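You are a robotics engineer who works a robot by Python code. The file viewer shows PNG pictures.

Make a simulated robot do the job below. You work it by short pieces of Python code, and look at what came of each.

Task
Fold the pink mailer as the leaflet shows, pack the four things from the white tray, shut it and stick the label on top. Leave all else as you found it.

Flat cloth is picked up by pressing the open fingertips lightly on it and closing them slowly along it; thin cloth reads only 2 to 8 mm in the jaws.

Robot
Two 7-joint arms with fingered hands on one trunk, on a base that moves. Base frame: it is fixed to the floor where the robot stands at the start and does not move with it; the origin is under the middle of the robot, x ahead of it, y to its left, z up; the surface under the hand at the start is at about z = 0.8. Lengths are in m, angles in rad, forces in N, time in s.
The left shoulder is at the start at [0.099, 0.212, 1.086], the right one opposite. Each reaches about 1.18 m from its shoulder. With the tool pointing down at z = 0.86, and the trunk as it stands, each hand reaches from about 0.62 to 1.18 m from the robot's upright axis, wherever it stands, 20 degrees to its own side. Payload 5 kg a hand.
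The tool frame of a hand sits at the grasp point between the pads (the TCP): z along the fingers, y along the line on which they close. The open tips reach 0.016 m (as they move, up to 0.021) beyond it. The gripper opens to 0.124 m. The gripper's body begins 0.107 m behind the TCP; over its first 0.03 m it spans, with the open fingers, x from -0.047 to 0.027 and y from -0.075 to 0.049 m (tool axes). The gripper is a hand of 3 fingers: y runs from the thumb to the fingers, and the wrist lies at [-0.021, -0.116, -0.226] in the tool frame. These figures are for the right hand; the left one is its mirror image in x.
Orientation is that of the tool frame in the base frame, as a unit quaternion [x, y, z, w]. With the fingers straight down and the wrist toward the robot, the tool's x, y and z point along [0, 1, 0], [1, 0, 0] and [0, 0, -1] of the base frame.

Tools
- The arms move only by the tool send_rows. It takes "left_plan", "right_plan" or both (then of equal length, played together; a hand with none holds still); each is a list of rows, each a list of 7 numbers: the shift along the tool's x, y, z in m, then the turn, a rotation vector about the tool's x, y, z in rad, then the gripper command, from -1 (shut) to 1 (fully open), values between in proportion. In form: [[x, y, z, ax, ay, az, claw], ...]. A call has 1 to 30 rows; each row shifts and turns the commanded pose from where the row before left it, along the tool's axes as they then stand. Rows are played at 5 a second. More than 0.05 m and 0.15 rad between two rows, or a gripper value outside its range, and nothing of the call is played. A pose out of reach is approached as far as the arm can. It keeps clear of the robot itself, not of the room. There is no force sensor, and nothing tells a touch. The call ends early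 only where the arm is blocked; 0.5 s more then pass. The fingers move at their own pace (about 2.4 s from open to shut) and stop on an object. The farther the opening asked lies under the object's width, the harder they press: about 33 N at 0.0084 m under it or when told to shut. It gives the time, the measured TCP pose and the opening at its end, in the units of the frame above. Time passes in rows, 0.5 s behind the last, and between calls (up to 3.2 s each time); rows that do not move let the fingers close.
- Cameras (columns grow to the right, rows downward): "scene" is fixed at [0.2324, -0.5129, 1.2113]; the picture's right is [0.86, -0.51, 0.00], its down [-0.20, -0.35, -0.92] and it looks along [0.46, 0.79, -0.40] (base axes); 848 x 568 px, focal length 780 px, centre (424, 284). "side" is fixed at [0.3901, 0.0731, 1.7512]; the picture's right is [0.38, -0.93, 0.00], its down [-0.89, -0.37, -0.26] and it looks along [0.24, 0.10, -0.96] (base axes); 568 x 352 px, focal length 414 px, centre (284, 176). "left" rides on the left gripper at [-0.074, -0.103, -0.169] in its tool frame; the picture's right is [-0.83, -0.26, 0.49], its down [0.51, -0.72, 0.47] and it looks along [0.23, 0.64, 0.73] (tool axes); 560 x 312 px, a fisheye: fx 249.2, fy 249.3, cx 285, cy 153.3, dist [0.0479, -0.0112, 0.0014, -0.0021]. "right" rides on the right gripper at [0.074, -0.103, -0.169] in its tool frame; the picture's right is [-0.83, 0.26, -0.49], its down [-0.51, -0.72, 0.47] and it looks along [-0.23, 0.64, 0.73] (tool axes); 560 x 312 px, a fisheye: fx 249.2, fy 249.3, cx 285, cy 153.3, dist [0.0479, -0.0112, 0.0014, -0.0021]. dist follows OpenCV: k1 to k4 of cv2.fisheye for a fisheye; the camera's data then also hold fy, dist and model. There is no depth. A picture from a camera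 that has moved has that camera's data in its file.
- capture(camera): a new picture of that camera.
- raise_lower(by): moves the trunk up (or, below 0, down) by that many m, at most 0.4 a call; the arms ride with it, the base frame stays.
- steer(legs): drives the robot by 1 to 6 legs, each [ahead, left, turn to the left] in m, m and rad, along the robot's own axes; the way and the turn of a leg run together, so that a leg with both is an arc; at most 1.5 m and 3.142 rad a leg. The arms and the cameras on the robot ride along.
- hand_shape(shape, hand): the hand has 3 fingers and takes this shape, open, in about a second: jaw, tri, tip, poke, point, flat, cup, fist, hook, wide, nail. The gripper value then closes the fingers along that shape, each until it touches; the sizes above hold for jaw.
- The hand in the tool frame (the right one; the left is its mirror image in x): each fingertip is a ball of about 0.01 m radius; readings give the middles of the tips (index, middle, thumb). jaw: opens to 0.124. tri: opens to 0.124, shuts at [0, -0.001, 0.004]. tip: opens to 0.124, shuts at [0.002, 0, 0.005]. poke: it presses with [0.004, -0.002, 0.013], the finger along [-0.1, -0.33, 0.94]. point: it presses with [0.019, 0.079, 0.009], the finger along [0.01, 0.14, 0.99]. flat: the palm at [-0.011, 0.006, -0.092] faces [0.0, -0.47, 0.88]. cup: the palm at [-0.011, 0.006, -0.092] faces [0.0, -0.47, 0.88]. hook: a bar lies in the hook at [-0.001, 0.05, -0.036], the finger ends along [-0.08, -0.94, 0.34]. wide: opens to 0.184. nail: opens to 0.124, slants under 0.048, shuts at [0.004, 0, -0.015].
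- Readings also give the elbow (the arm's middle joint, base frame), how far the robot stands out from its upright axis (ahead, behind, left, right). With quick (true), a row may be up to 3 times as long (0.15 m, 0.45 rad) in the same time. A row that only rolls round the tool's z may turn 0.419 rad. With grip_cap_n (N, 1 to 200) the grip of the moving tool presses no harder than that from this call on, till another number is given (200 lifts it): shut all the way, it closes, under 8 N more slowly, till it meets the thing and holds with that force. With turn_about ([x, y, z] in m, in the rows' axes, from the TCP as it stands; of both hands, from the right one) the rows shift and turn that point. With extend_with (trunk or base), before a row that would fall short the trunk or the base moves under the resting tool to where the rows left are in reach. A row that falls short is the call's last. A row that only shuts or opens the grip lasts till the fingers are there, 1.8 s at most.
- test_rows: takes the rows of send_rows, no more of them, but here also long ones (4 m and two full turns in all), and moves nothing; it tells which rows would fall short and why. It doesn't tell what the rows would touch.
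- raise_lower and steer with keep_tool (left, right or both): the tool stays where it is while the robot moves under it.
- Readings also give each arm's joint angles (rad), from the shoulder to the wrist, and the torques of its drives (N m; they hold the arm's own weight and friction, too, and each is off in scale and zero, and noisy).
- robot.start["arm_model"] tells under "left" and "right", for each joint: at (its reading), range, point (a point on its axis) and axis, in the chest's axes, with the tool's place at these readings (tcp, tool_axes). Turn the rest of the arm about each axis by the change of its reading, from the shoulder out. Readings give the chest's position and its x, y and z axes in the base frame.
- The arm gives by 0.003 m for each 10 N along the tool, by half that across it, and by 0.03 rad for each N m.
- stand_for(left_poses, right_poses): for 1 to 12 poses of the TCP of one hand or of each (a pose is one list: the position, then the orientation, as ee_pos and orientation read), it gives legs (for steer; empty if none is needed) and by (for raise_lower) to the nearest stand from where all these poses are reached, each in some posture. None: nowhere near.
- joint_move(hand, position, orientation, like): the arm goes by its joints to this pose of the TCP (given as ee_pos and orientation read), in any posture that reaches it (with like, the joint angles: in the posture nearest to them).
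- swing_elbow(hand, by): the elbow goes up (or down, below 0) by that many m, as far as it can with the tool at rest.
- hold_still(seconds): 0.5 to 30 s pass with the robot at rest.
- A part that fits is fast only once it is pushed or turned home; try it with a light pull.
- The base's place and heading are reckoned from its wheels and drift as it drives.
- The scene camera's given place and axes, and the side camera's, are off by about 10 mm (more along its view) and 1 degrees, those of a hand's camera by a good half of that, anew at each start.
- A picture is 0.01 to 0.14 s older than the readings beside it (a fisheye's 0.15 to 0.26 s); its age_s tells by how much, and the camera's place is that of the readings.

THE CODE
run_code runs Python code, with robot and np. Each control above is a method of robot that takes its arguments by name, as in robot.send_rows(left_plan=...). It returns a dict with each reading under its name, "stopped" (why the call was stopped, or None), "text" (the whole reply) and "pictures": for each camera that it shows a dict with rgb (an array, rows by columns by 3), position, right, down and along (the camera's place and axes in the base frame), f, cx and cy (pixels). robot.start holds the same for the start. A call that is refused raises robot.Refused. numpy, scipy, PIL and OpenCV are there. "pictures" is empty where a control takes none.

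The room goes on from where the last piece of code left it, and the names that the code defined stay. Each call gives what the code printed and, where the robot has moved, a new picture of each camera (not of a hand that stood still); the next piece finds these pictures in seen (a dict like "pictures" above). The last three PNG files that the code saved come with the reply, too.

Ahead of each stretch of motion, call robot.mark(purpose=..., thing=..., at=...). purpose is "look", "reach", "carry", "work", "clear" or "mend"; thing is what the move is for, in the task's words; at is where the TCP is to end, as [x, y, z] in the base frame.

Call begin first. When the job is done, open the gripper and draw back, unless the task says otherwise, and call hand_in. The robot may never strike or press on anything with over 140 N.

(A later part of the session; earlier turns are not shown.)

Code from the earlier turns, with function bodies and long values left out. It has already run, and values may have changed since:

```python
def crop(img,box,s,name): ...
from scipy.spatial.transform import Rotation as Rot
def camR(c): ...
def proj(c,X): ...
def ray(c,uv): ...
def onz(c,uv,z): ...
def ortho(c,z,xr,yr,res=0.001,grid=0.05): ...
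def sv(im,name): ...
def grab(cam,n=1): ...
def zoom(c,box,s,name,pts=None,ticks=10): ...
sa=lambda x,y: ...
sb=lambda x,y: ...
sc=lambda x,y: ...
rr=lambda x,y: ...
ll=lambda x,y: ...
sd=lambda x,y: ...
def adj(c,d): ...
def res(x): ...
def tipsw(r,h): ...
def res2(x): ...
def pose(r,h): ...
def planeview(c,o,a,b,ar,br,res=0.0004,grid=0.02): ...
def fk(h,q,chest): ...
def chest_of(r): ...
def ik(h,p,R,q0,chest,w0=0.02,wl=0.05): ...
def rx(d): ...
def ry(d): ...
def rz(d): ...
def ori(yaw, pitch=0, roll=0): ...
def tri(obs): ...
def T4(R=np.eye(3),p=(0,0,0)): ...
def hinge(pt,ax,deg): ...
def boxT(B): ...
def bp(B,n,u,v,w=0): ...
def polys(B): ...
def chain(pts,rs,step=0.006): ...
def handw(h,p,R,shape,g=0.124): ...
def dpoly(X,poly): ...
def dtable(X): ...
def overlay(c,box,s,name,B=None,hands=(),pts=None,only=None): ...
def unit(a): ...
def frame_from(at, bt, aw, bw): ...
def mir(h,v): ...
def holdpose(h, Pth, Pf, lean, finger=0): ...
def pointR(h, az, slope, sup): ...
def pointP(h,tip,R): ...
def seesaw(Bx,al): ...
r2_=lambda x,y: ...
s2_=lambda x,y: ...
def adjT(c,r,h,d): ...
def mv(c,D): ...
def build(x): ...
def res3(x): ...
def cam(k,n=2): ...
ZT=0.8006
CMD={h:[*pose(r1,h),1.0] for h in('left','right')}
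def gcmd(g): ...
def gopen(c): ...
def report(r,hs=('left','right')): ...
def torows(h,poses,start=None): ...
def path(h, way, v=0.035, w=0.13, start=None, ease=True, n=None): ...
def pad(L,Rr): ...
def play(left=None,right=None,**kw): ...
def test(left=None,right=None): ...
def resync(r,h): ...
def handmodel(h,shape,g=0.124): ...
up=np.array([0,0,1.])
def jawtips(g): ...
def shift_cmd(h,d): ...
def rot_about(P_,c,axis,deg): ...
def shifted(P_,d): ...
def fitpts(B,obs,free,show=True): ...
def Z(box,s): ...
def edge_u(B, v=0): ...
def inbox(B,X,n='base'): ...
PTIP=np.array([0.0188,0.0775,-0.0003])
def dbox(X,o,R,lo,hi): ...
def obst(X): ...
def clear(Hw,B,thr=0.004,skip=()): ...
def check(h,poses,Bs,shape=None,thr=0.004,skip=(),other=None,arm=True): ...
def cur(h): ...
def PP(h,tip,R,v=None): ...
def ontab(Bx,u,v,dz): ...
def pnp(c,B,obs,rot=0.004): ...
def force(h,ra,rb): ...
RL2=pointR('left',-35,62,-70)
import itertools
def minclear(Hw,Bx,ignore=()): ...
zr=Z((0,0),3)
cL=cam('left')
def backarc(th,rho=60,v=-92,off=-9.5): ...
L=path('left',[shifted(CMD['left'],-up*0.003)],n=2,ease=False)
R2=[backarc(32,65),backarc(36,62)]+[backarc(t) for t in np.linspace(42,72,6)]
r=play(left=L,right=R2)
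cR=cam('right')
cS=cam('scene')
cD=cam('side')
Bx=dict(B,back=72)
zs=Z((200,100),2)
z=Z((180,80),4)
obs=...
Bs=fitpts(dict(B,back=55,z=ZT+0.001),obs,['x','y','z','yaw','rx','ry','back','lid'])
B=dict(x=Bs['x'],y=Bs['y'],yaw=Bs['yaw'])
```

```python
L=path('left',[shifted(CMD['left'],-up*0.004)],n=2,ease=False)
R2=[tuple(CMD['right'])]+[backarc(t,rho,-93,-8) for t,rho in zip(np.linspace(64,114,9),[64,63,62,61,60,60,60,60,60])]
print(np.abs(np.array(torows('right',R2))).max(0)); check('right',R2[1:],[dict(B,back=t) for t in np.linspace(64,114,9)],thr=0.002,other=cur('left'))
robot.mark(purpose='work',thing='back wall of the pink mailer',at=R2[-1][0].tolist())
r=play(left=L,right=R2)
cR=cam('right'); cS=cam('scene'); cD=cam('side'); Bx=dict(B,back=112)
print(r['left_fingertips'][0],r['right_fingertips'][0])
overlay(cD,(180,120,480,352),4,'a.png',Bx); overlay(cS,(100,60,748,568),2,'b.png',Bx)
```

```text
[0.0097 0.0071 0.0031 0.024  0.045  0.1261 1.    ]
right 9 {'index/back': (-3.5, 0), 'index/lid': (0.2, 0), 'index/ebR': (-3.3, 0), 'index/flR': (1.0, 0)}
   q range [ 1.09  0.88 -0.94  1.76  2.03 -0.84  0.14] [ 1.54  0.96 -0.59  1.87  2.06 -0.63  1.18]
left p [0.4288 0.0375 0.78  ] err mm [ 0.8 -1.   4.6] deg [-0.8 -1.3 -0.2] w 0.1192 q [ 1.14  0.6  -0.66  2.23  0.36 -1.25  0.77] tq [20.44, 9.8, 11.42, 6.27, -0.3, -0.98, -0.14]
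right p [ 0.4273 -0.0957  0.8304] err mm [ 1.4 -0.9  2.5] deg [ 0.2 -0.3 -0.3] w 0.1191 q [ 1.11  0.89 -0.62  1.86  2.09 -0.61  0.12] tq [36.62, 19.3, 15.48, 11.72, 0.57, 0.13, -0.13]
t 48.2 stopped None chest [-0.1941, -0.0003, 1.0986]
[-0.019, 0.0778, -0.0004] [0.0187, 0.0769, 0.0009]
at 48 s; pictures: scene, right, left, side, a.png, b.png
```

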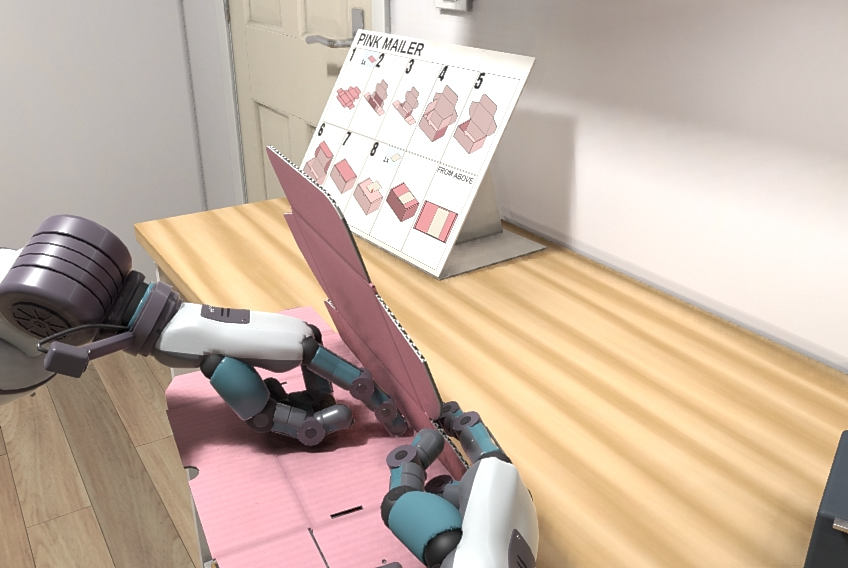

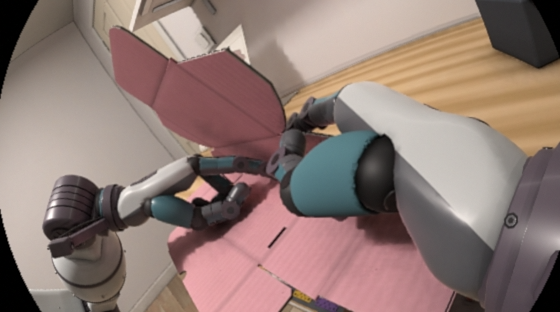

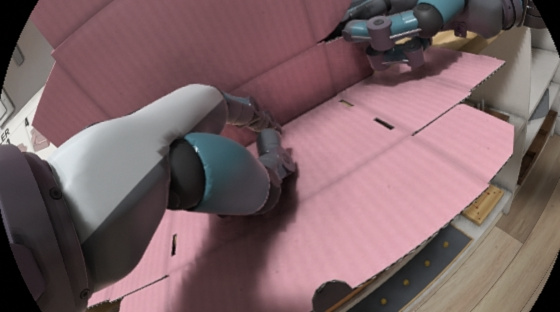

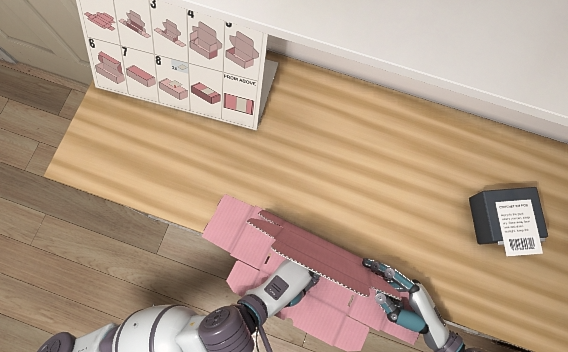

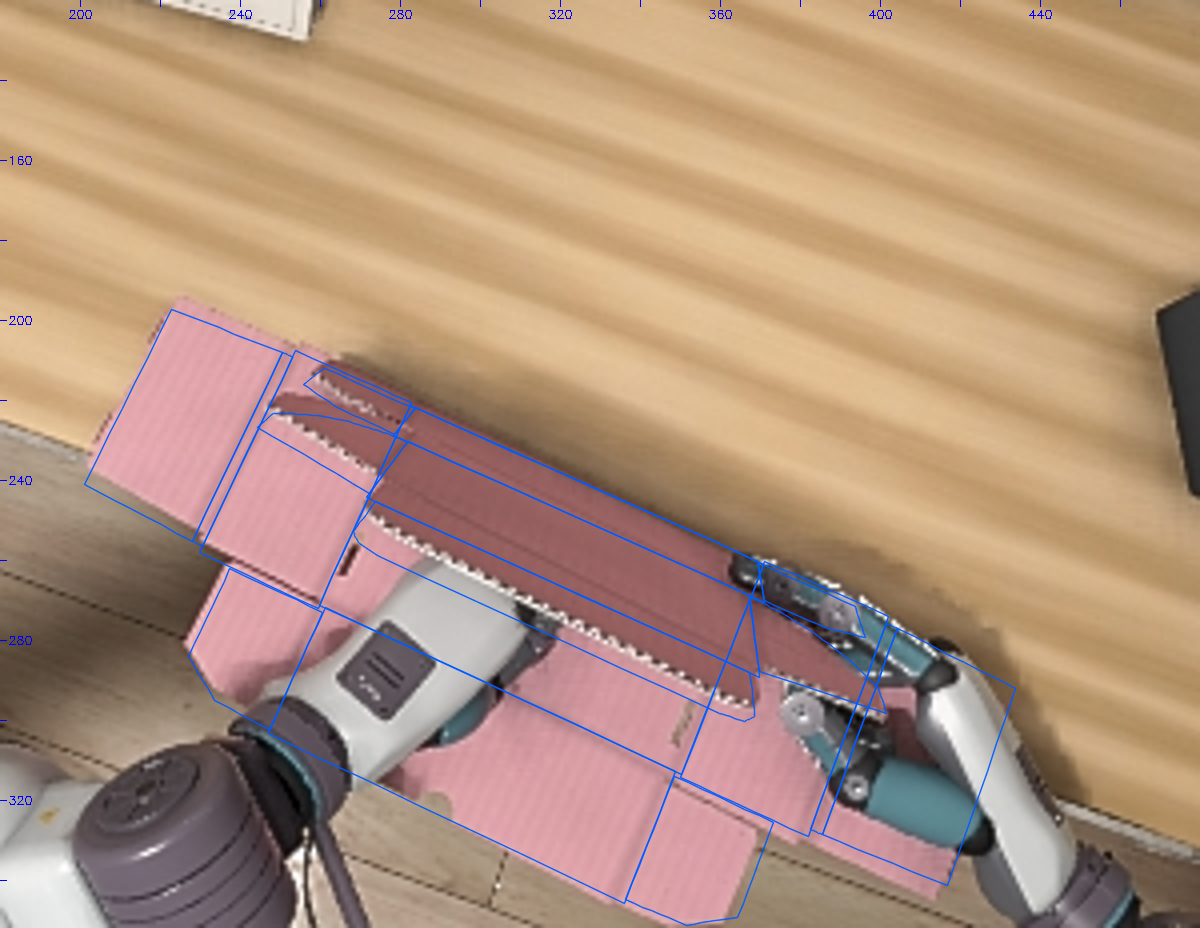

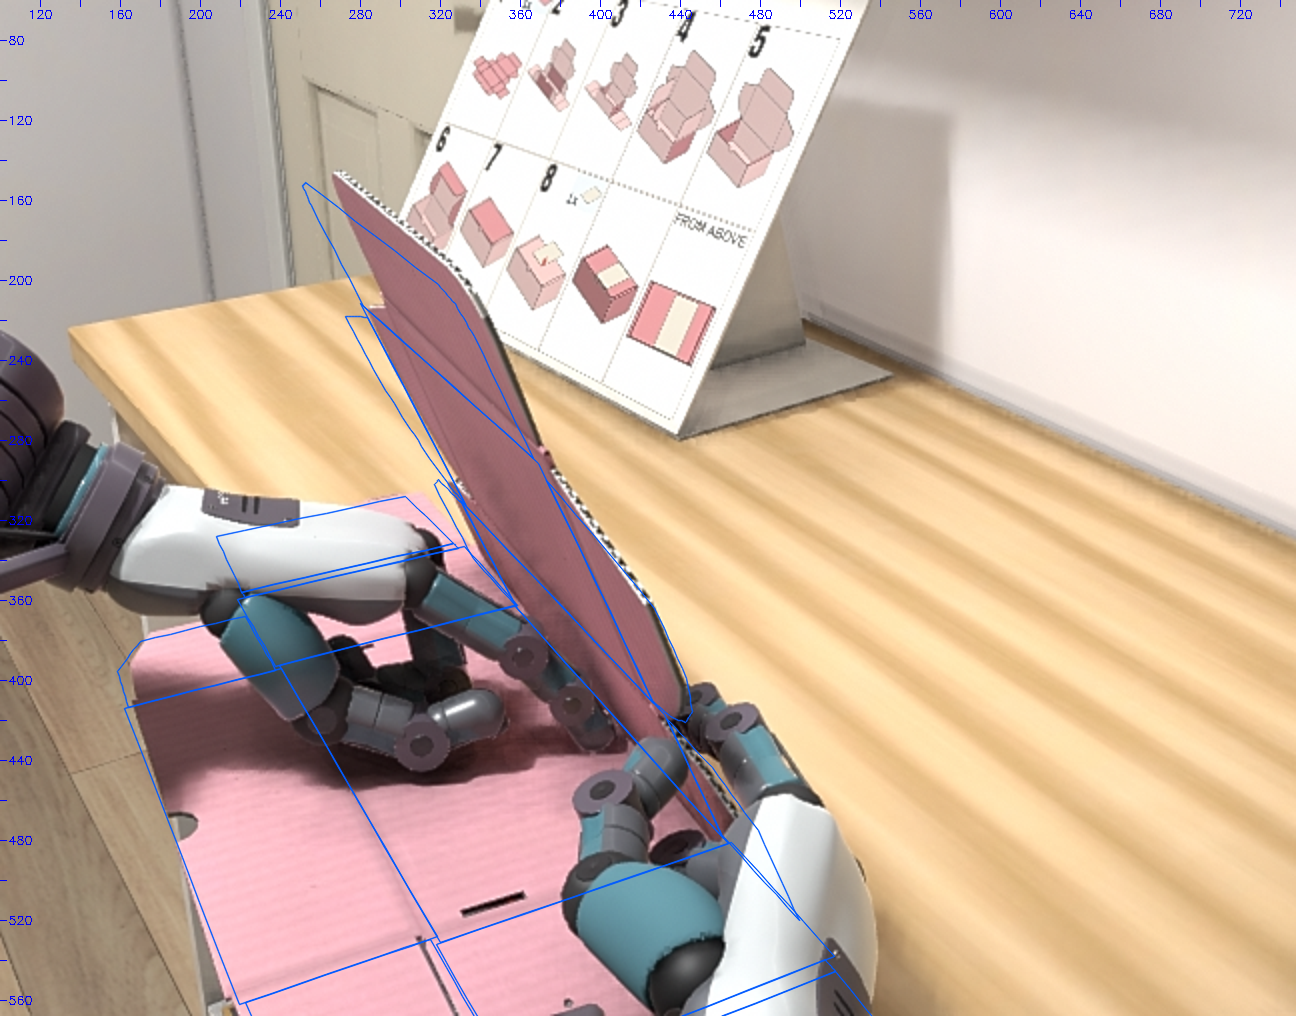

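```python
zs=Z((100,60),2); z=Z((180,120),4)
obs=[(cS,'base',(-32.3,-102),zs(493,904)),(cS,'tuck',(319,80),zs(335,174)),(cS,'lid',(253.5,-96.7),zs(548,453)),(cS,'base',(-62.5,-106),zs(419,938)),
(cD,'inL',(55.5,258.5),z(180,297)),(cD,'inL',(-55.5,258.5),z(88,468)),(cD,'inR',(-55.5,-258.5),z(935,900)),(cD,'flR',(224,-160.5),z(884,719)),(cD,'flL',(224,160.5),z(270,407)),(cD,'base',(-32.3,-102),z(685,723))]
Bs=fitpts(dict(B,back=110),obs,['x','y','yaw','back','lid'])
B=dict(x=Bs['x'],y=Bs['y'],yaw=Bs['yaw'])
print(inbox(Bs,tipsw(r,'left')[0]),inbox(Bs,tipsw(r,'right'),'back'),[edge_u(Bs,v) for v in(108,0,-108)])
ra=r
A=CMD['right']; hp=bp(B,'base',61.3,0); hv=rz(B['yaw'])[:,1]
tipc=A[0]+A[1]@PTIP; tip2=hp+Rot.from_rotvec(hv*np.radians(19)).apply(tipc-hp)
robot.mark(purpose='work',thing='back wall of the pink mailer',at=(A[0]+tip2-tipc).tolist())
r=play(right=path('right',[shifted(A,tip2-tipc)],n=3,ease=False)); print(force('right',ra,r))
cS=cam('scene'); overlay(cS,(100,60,748,568),2,'b.png',dict(B,back=95))
```

```text
{'x': 0.4534, 'y': 0.0275, 'yaw': -4.6, 'back': 111.3, 'lid': -2.5} res [1.9 2.8 1.2 0.9 0.5 0.5 0.4 1.2 1.2 0.2]
[ 42.6836 -22.1484   8.0552] [[ 122.219   -92.126   -10.0671]
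 [ 117.9371 -194.6156   43.2365]
 [ 138.9646 -134.6488   12.8569]] [np.float64(-28.230236651027433), np.float64(-14.763287902145839), np.float64(-1.296339153264248)]
right p [ 0.4458 -0.096   0.8304] err mm [0.3 0.4 1.3] deg [ 0.2 -0.1 -0.3] w 0.1191 q [ 1.14  0.87 -0.62  1.81  2.09 -0.64  0.12] tq [42.19, 18.44, 15.73, 12.46, 0.63, 0.37, -0.22]
t 49.4 stopped None chest [-0.1941, -0.0002, 1.0986]
[-1.6 -2.7 -1.7]
at 49 s; pictures: scene, right, left, side, b.png
```

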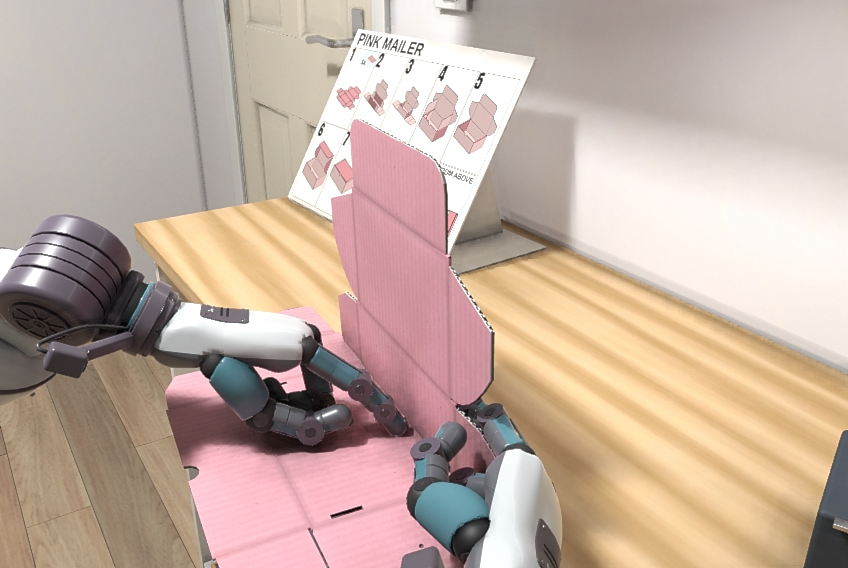

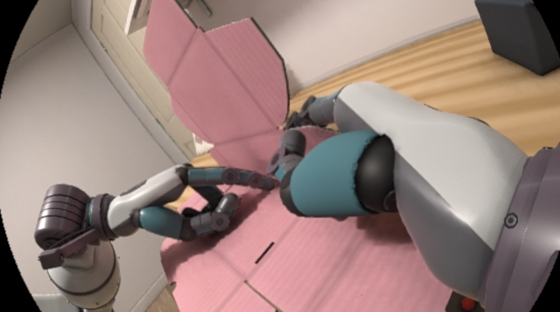

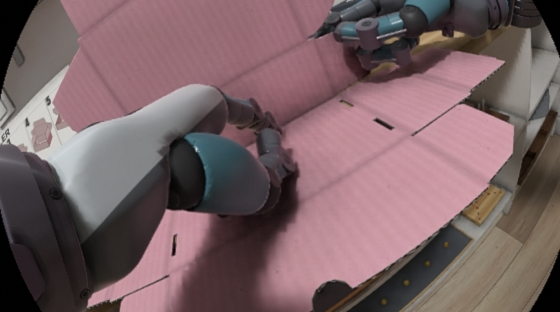

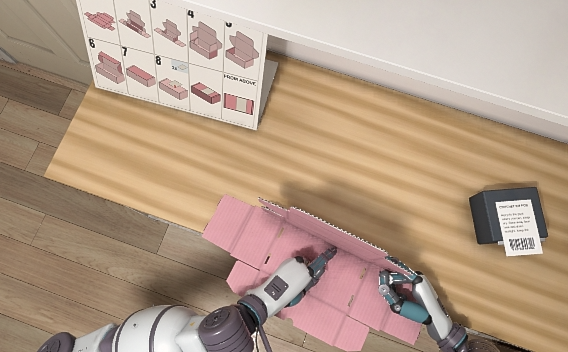

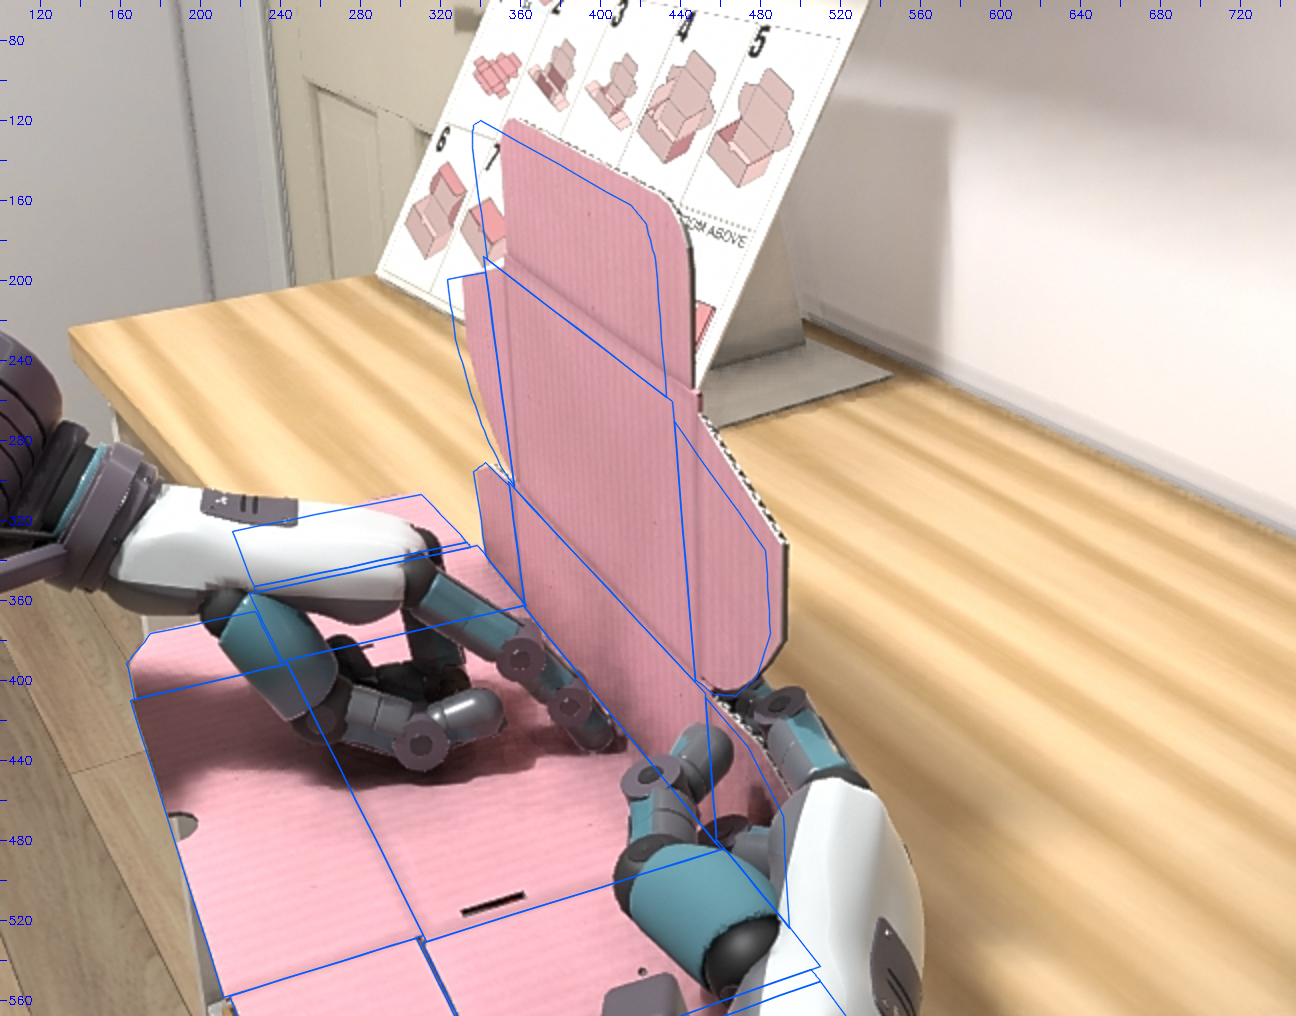

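```python
print(r['right_fingertips'])
ra=r; A=CMD['right']; tipc=A[0]+A[1]@PTIP; tip2=hp+Rot.from_rotvec(hv*np.radians(14)).apply(tipc-hp)
r=play(right=path('right',[shifted(A,tip2-tipc)],n=2,ease=False)); print(force('right',ra,r),r['right_fingertips'])
cS=cam('scene'); cL=cam('left'); overlay(cS,(100,60,748,568),2,'b.png',dict(B,back=82),pts=tipsw(r,'right')); overlay(cL,(200,0,520,160),4,'a.png',dict(B,back=82),pts=tipsw(r,'right'))
```

```text
[[0.0192, 0.0765, -0.0002], [-0.014, -0.0081, -0.0703], [0.023, 0.038, -0.032]]
right p [ 0.4599 -0.097   0.8284] err mm [0.3 0.5 2.6] deg [-0.1 -0.1 -0.2] w 0.0 q [ 1.18  0.85 -0.64  1.77  2.1  -0.65  0.1 ] tq [42.02, 18.93, 15.84, 10.29, 0.56, 0.4, -0.14]
t 50.4 stopped None chest [-0.1941, -0.0001, 1.0982]
[0.1 2.2 0.9] [[0.0192, 0.0765, -0.0002], [-0.0141, -0.0087, -0.0695], [0.023, 0.038, -0.032]]
at 50 s; pictures: scene, right, side, b.png, a.png
```

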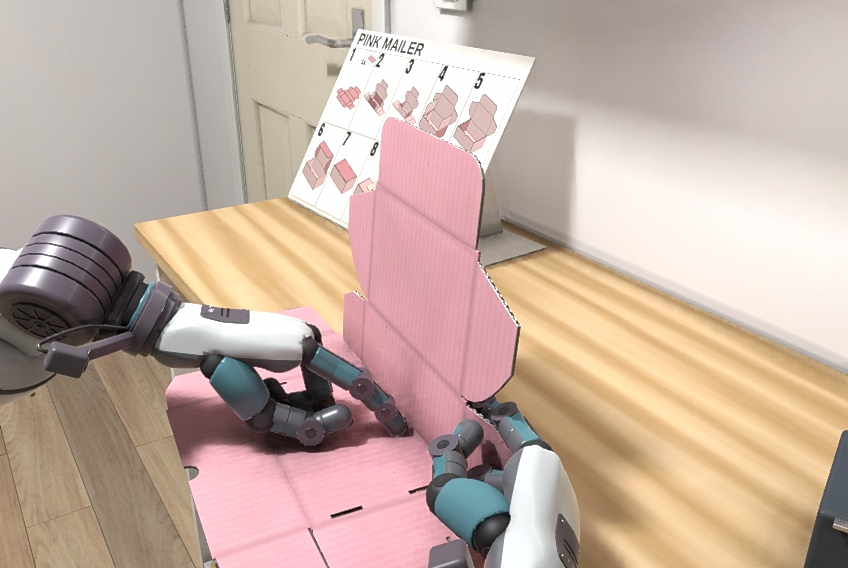

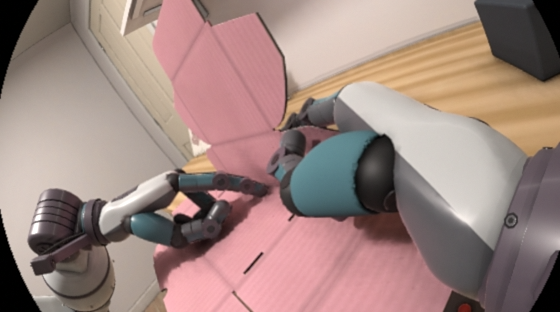

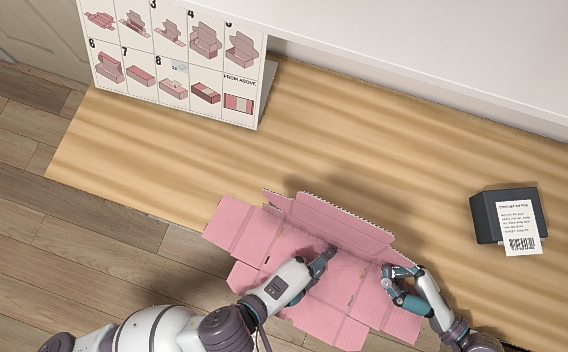

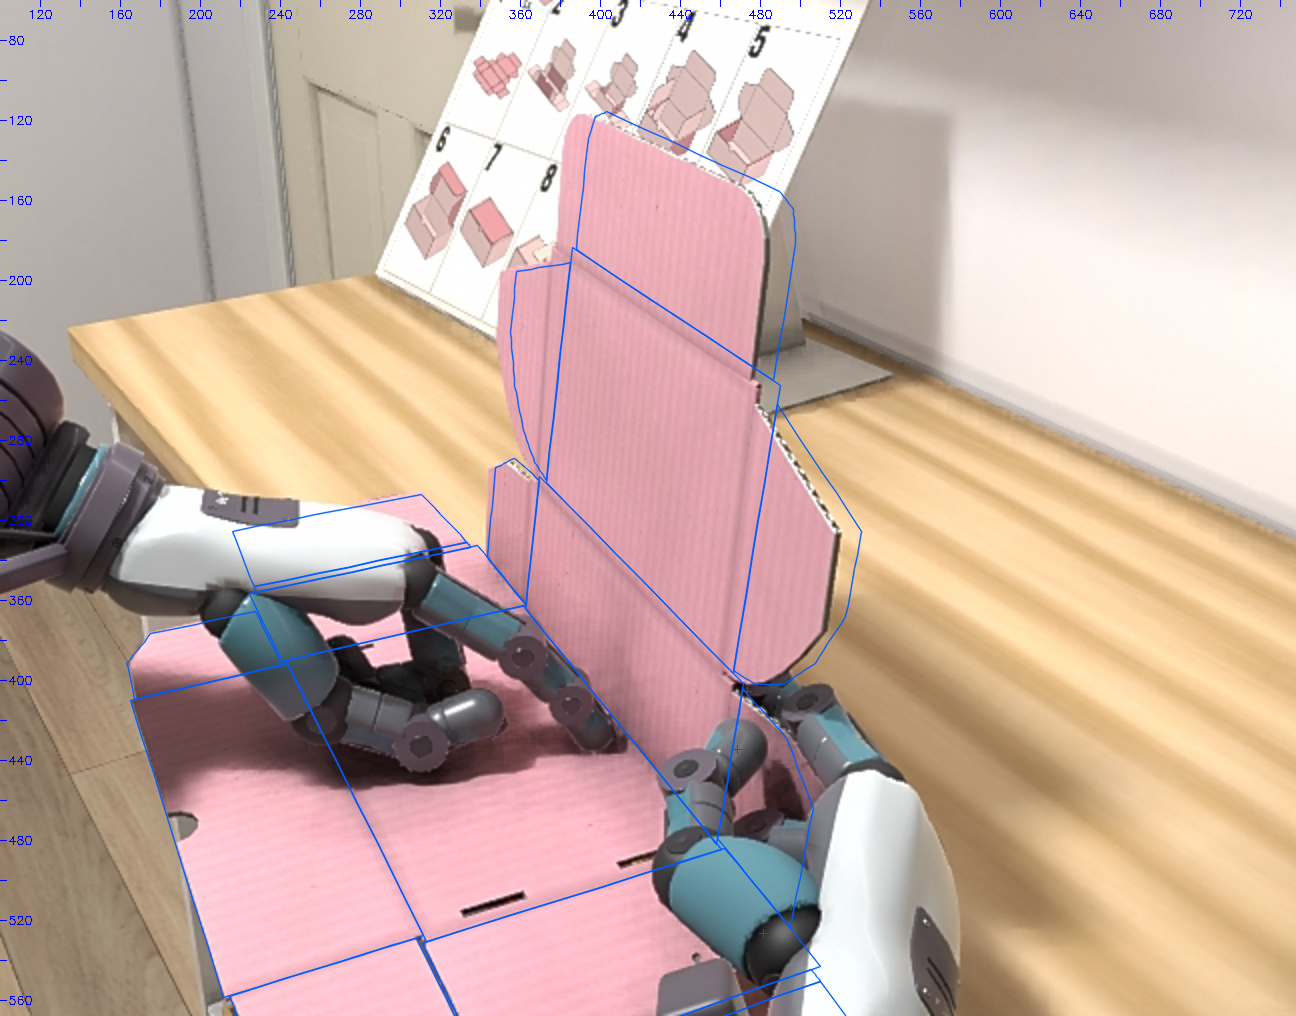

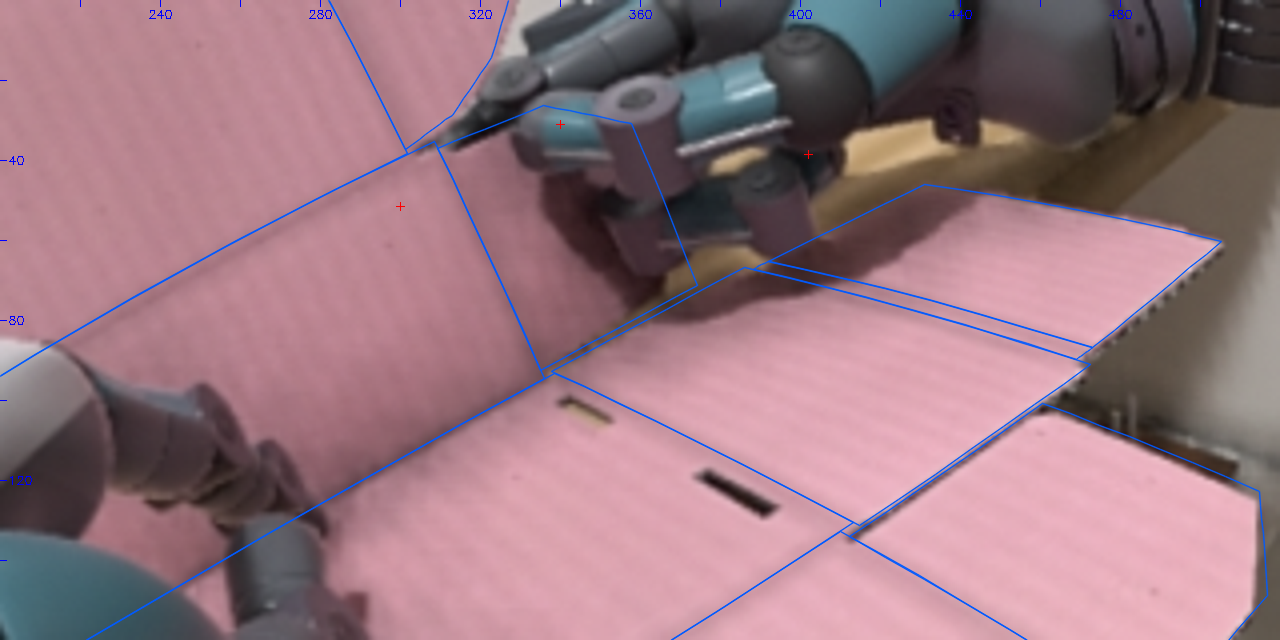

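```python
B['back']=89; B['lid']=-2
bu=rz(B['yaw'])[:,0]; bv=rz(B['yaw'])[:,1]
A=CMD['right']; RF=pointR('right',80,0,15)
Rr_=path('right',[shifted(A,-bu*0.008-bv*0.012)+(0.015,),shifted(A,-bu*0.012-bv*0.085+up*0.01)+(0.03,),PP('right',[0.40,-0.20,0.875],RF)])
tl=lambda u,v,w:bp(B,'base',u,v,w)
L=path('left',[PP('left',tl(41,-24,14),RL2,0.005),PP('left',tl(43,-78,14),RL2,0.025),PP('left',tl(49+29,-80,14),RL2,0.009)])
L=[tuple(CMD['left'])]*2+L
check('right',Rr_,B,thr=0.003,other=[handw('left',P_[0],P_[1],'point') for P_ in pad(L,Rr_)[0]]); check('left',L,B,thr=0.003,skip=('back',))
test(left=L,right=Rr_)
```

```text
right 10 {'middle/ebR': (-1.6, 0), 'thumb/ebR': (2.3, 0), 'index/ebR': (-2.5, 2)}
   q range [ 0.45  0.85 -0.62  1.76  2.11 -0.78  0.  ] [ 1.15  1.24 -0.15  2.22  2.38 -0.26  0.49]
left 12 {'index/table': (-8.3, 0), 'index/base': (-10.3, 0)}
   q range [ 1.14  0.47 -0.75  2.12  0.3  -1.36  0.76] [ 1.25  0.6  -0.67  2.23  0.38 -1.27  0.8 ]
every row is in reach
left fingertips at the last pose, as now bent (base frame): [[0.526, -0.058, 0.816], [0.438, 0.008, 0.848], [0.479, -0.045, 0.834]]
right fingertips at the last pose, as now bent (base frame): [[0.4, -0.2, 0.876], [0.306, -0.266, 0.864], [0.362, -0.231, 0.889]]
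at 50 s; pictures: scene, side
```

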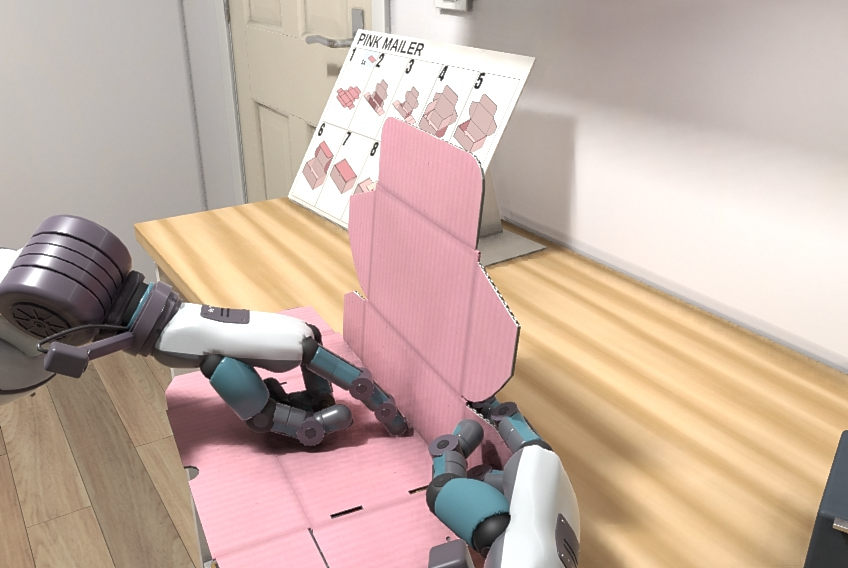

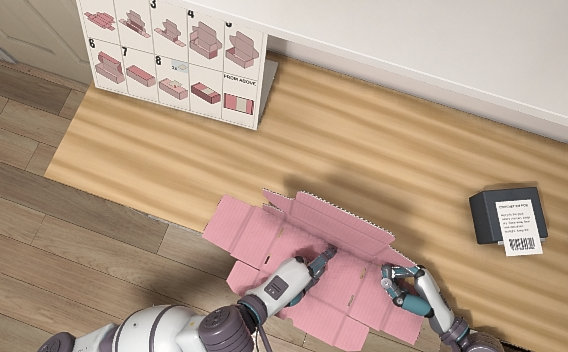

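```python
L=[tuple(CMD['left'])]*2+L
robot.mark(purpose='work',thing='pink mailer',at=L[-1][0].tolist())
r=play(left=L,right=Rr_)
cS=cam('scene'); cD=cam('side'); cR=cam('right'); cL=cam('left'); Bx=dict(B,x=0.472,yaw=2.0)
overlay(cD,(180,120,480,352),4,'a.png',Bx); overlay(cS,(100,60,748,568),2,'b.png',Bx); overlay(cR,(0,0,400,312),3,'c.png',Bx)
```

```text
left p [ 0.4591 -0.0238  0.7884] err mm [ 0.3 -0.8  0.2] deg [-0.2 -0.1  0.1] w 0.0001 q [ 1.24  0.46 -0.74  2.12  0.31 -1.33  0.77] tq [28.17, 1.78, 14.88, 9.95, -0.71, 1.69, -0.01]
right p [ 0.3211 -0.1976  0.8766] err mm [ 0.8 -0.7 -0. ] deg [0.1 0.1 0. ] w 0.119 q [ 0.46  1.28 -0.18  2.22  2.51 -0.23  0.38] tq [21.94, 29.13, 18.11, 9.36, 0.15, 0.19, -0.25]
t 53.7 stopped None chest [-0.1934, -0.0006, 1.0988]
at 54 s; pictures: scene, right, left, side, a.png, b.png, c.png
```

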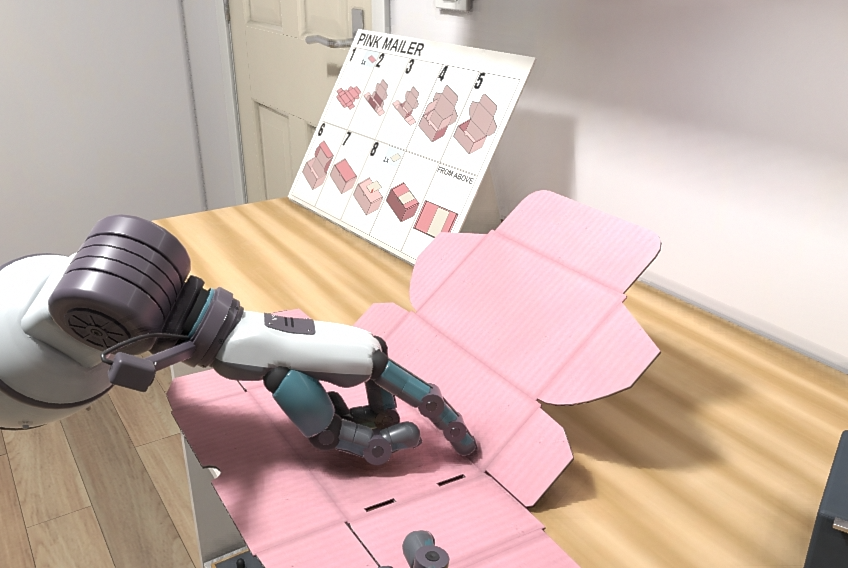

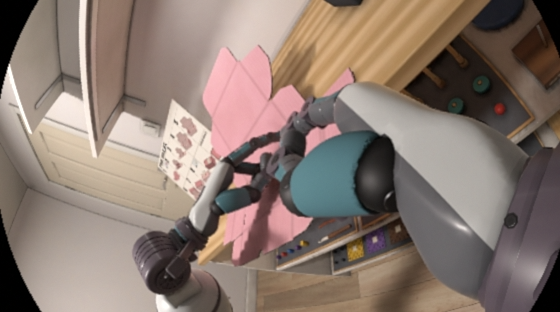

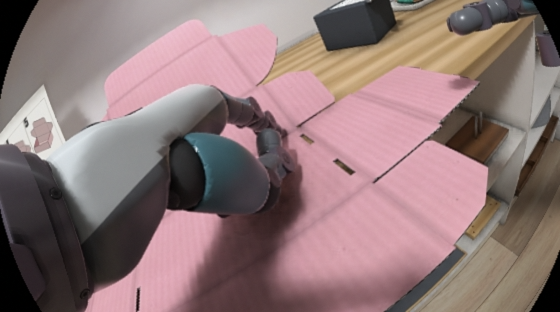

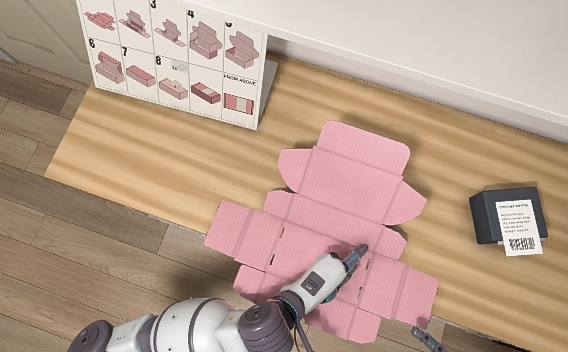

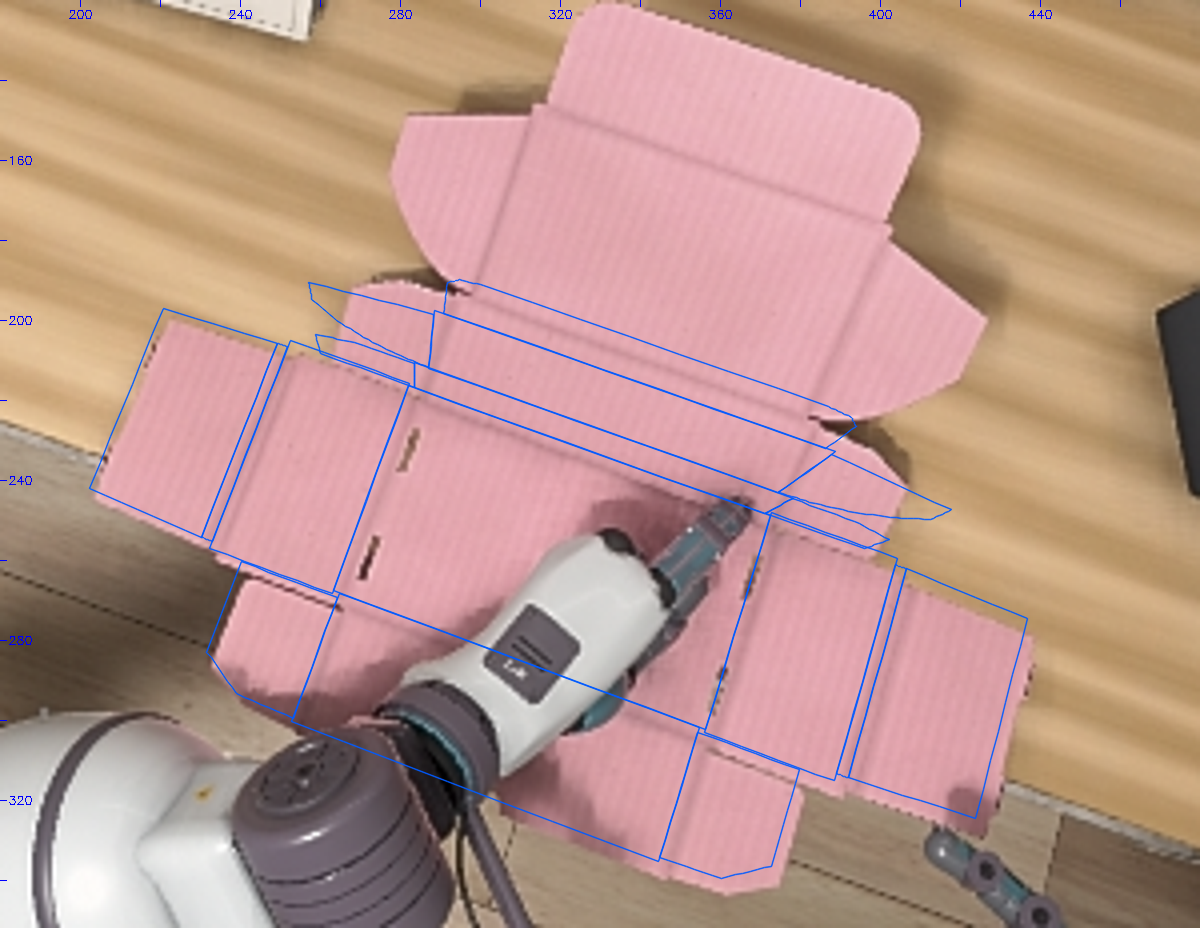

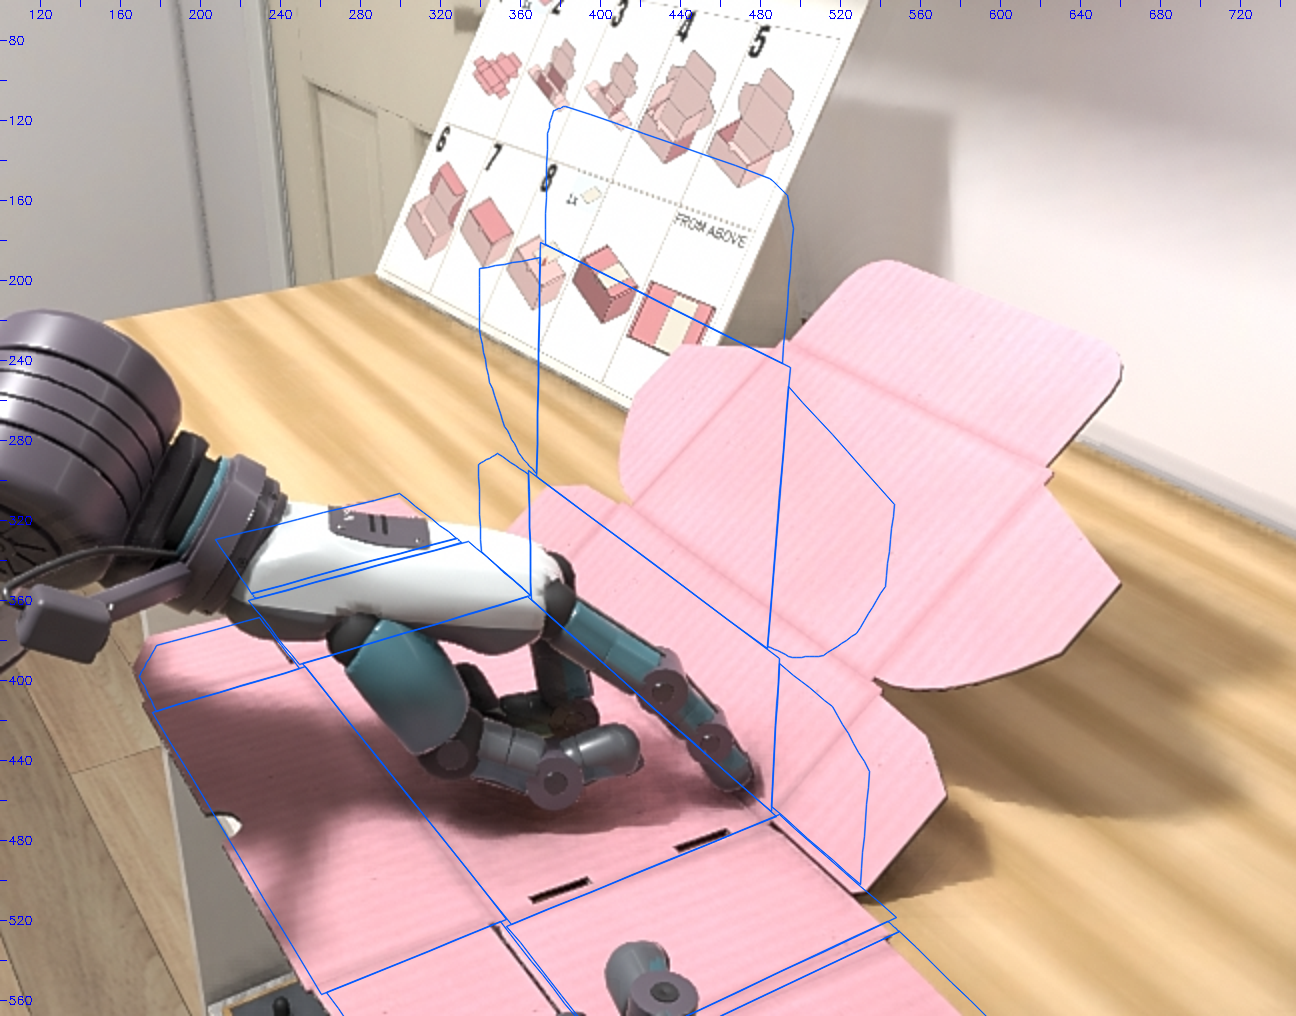

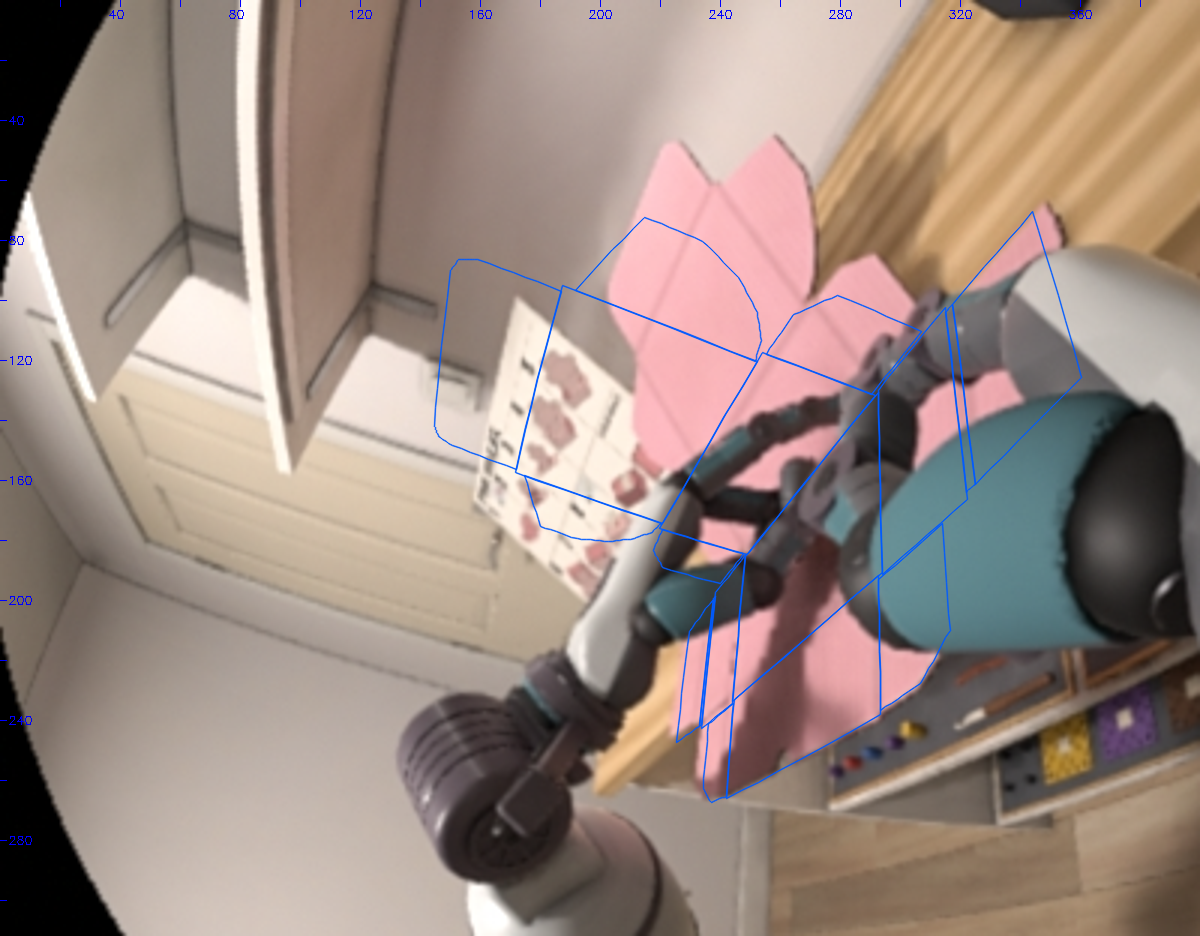

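```python
zs=Z((100,60),2); z=Z((180,120),4)
obs=[(cS,'base',(-32.3,-102),zs(560,890)),(cS,'base',(32.3,-102),zs(702,841)),(cS,'lid',(253.5,-96.7),zs(1052,472)),(cS,'flR',(224,-160.5),zs(1121,582)),(cS,'flL',(224,160.5),zs(682,345)),(cS,'lid',(136,-96.7),zs(874,680)),(cS,'ebR',(116,-162.2),zs(947,793)),
(cD,'inL',(55.5,258.5),z(171,320)),(cD,'inR',(55.5,-258.5),z(1034,637)),(cD,'inR',(-55.5,-258.5),z(984,836)),(cD,'flR',(224,-160.5),z(987,319)),(cD,'flL',(224,160.5),z(407,115)),(cD,'base',(-32.3,102),z(370,557)),(cD,'base',(32.3,102),z(408,450))]
B=fitpts(dict(B,back=37),obs,['x','y','yaw','back','lid','ebR'])
print([edge_u(B,v) for v in(200,108,0,-108,-200)],inbox(B,tipsw(r,'left')[0]))
for az,sl,sup in itertools.product((-90,-100),(62,70),(-90,-110,-70)):
    R=pointR('left',az,sl,sup); Hw=handw('left',*PP('left',bp(B,'base',30,-15,11.2),R)[:2],'point')
    print(az,sl,sup,[minclear(Hw,dict(B,front=a),('index/table','index/base')) for a in(100,130,150,168)])
```

```text
{'x': 0.4672, 'y': 0.023, 'yaw': 1.4, 'back': 36.3, 'lid': 2.9, 'ebR': 1.4} res [4.2 0.6 1.  0.9 0.1 0.6 0.4 1.5 0.8 1.5 1.6 1.4 1.3 1.1]
[np.float64(-32.12864108107841), np.float64(-30.323386492533636), np.float64(-28.20417458424193), np.float64(-26.084962675950173), np.float64(-24.279708087405414)] [ 56.7122 -83.9983  13.8773]
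-90 62 -90 [(10.3, 'middle/back'), (10.3, 'middle/back'), (10.3, 'middle/back'), (8.3, 'index/front')]
-90 62 -110 [(2.3, 'middle/back'), (2.3, 'middle/back'), (2.3, 'middle/back'), (2.3, 'middle/back')]
-90 62 -70 [(15.0, 'middle/base'), (10.6, 'thumb/front'), (-7.4, 'thumb/front'), (2.7, 'thumb/front')]
-90 70 -90 [(18.5, 'middle/back'), (18.5, 'middle/back'), (13.4, 'thumb/front'), (8.3, 'index/front')]
-90 70 -110 [(11.2, 'middle/back'), (11.2, 'middle/back'), (11.2, 'middle/back'), (8.5, 'index/front')]
-90 70 -70 [(21.7, 'index/back'), (9.2, 'thumb/front'), (-2.4, 'thumb/front'), (8.1, 'index/front')]
-100 62 -90 [(0.9, 'middle/back'), (0.9, 'middle/back'), (0.9, 'middle/back'), (0.9, 'middle/back')]
-100 62 -110 [(-5.3, 'middle/back'), (-5.3, 'middle/back'), (-5.3, 'middle/back'), (-5.3, 'middle/back')]
-100 62 -70 [(11.6, 'middle/back'), (11.6, 'middle/back'), (10.3, 'thumb/front'), (7.0, 'thumb/front')]
-100 70 -90 [(11.8, 'middle/back'), (11.8, 'middle/back'), (11.8, 'middle/back'), (8.6, 'index/front')]
-100 70 -110 [(4.1, 'middle/back'), (4.1, 'middle/back'), (4.1, 'middle/back'), (4.1, 'middle/back')]
-100 70 -70 [(20.2, 'middle/back'), (20.2, 'middle/back'), (8.9, 'thumb/front'), (8.6, 'index/front')]
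at 54 s; pictures: none, as the robot has not moved
```

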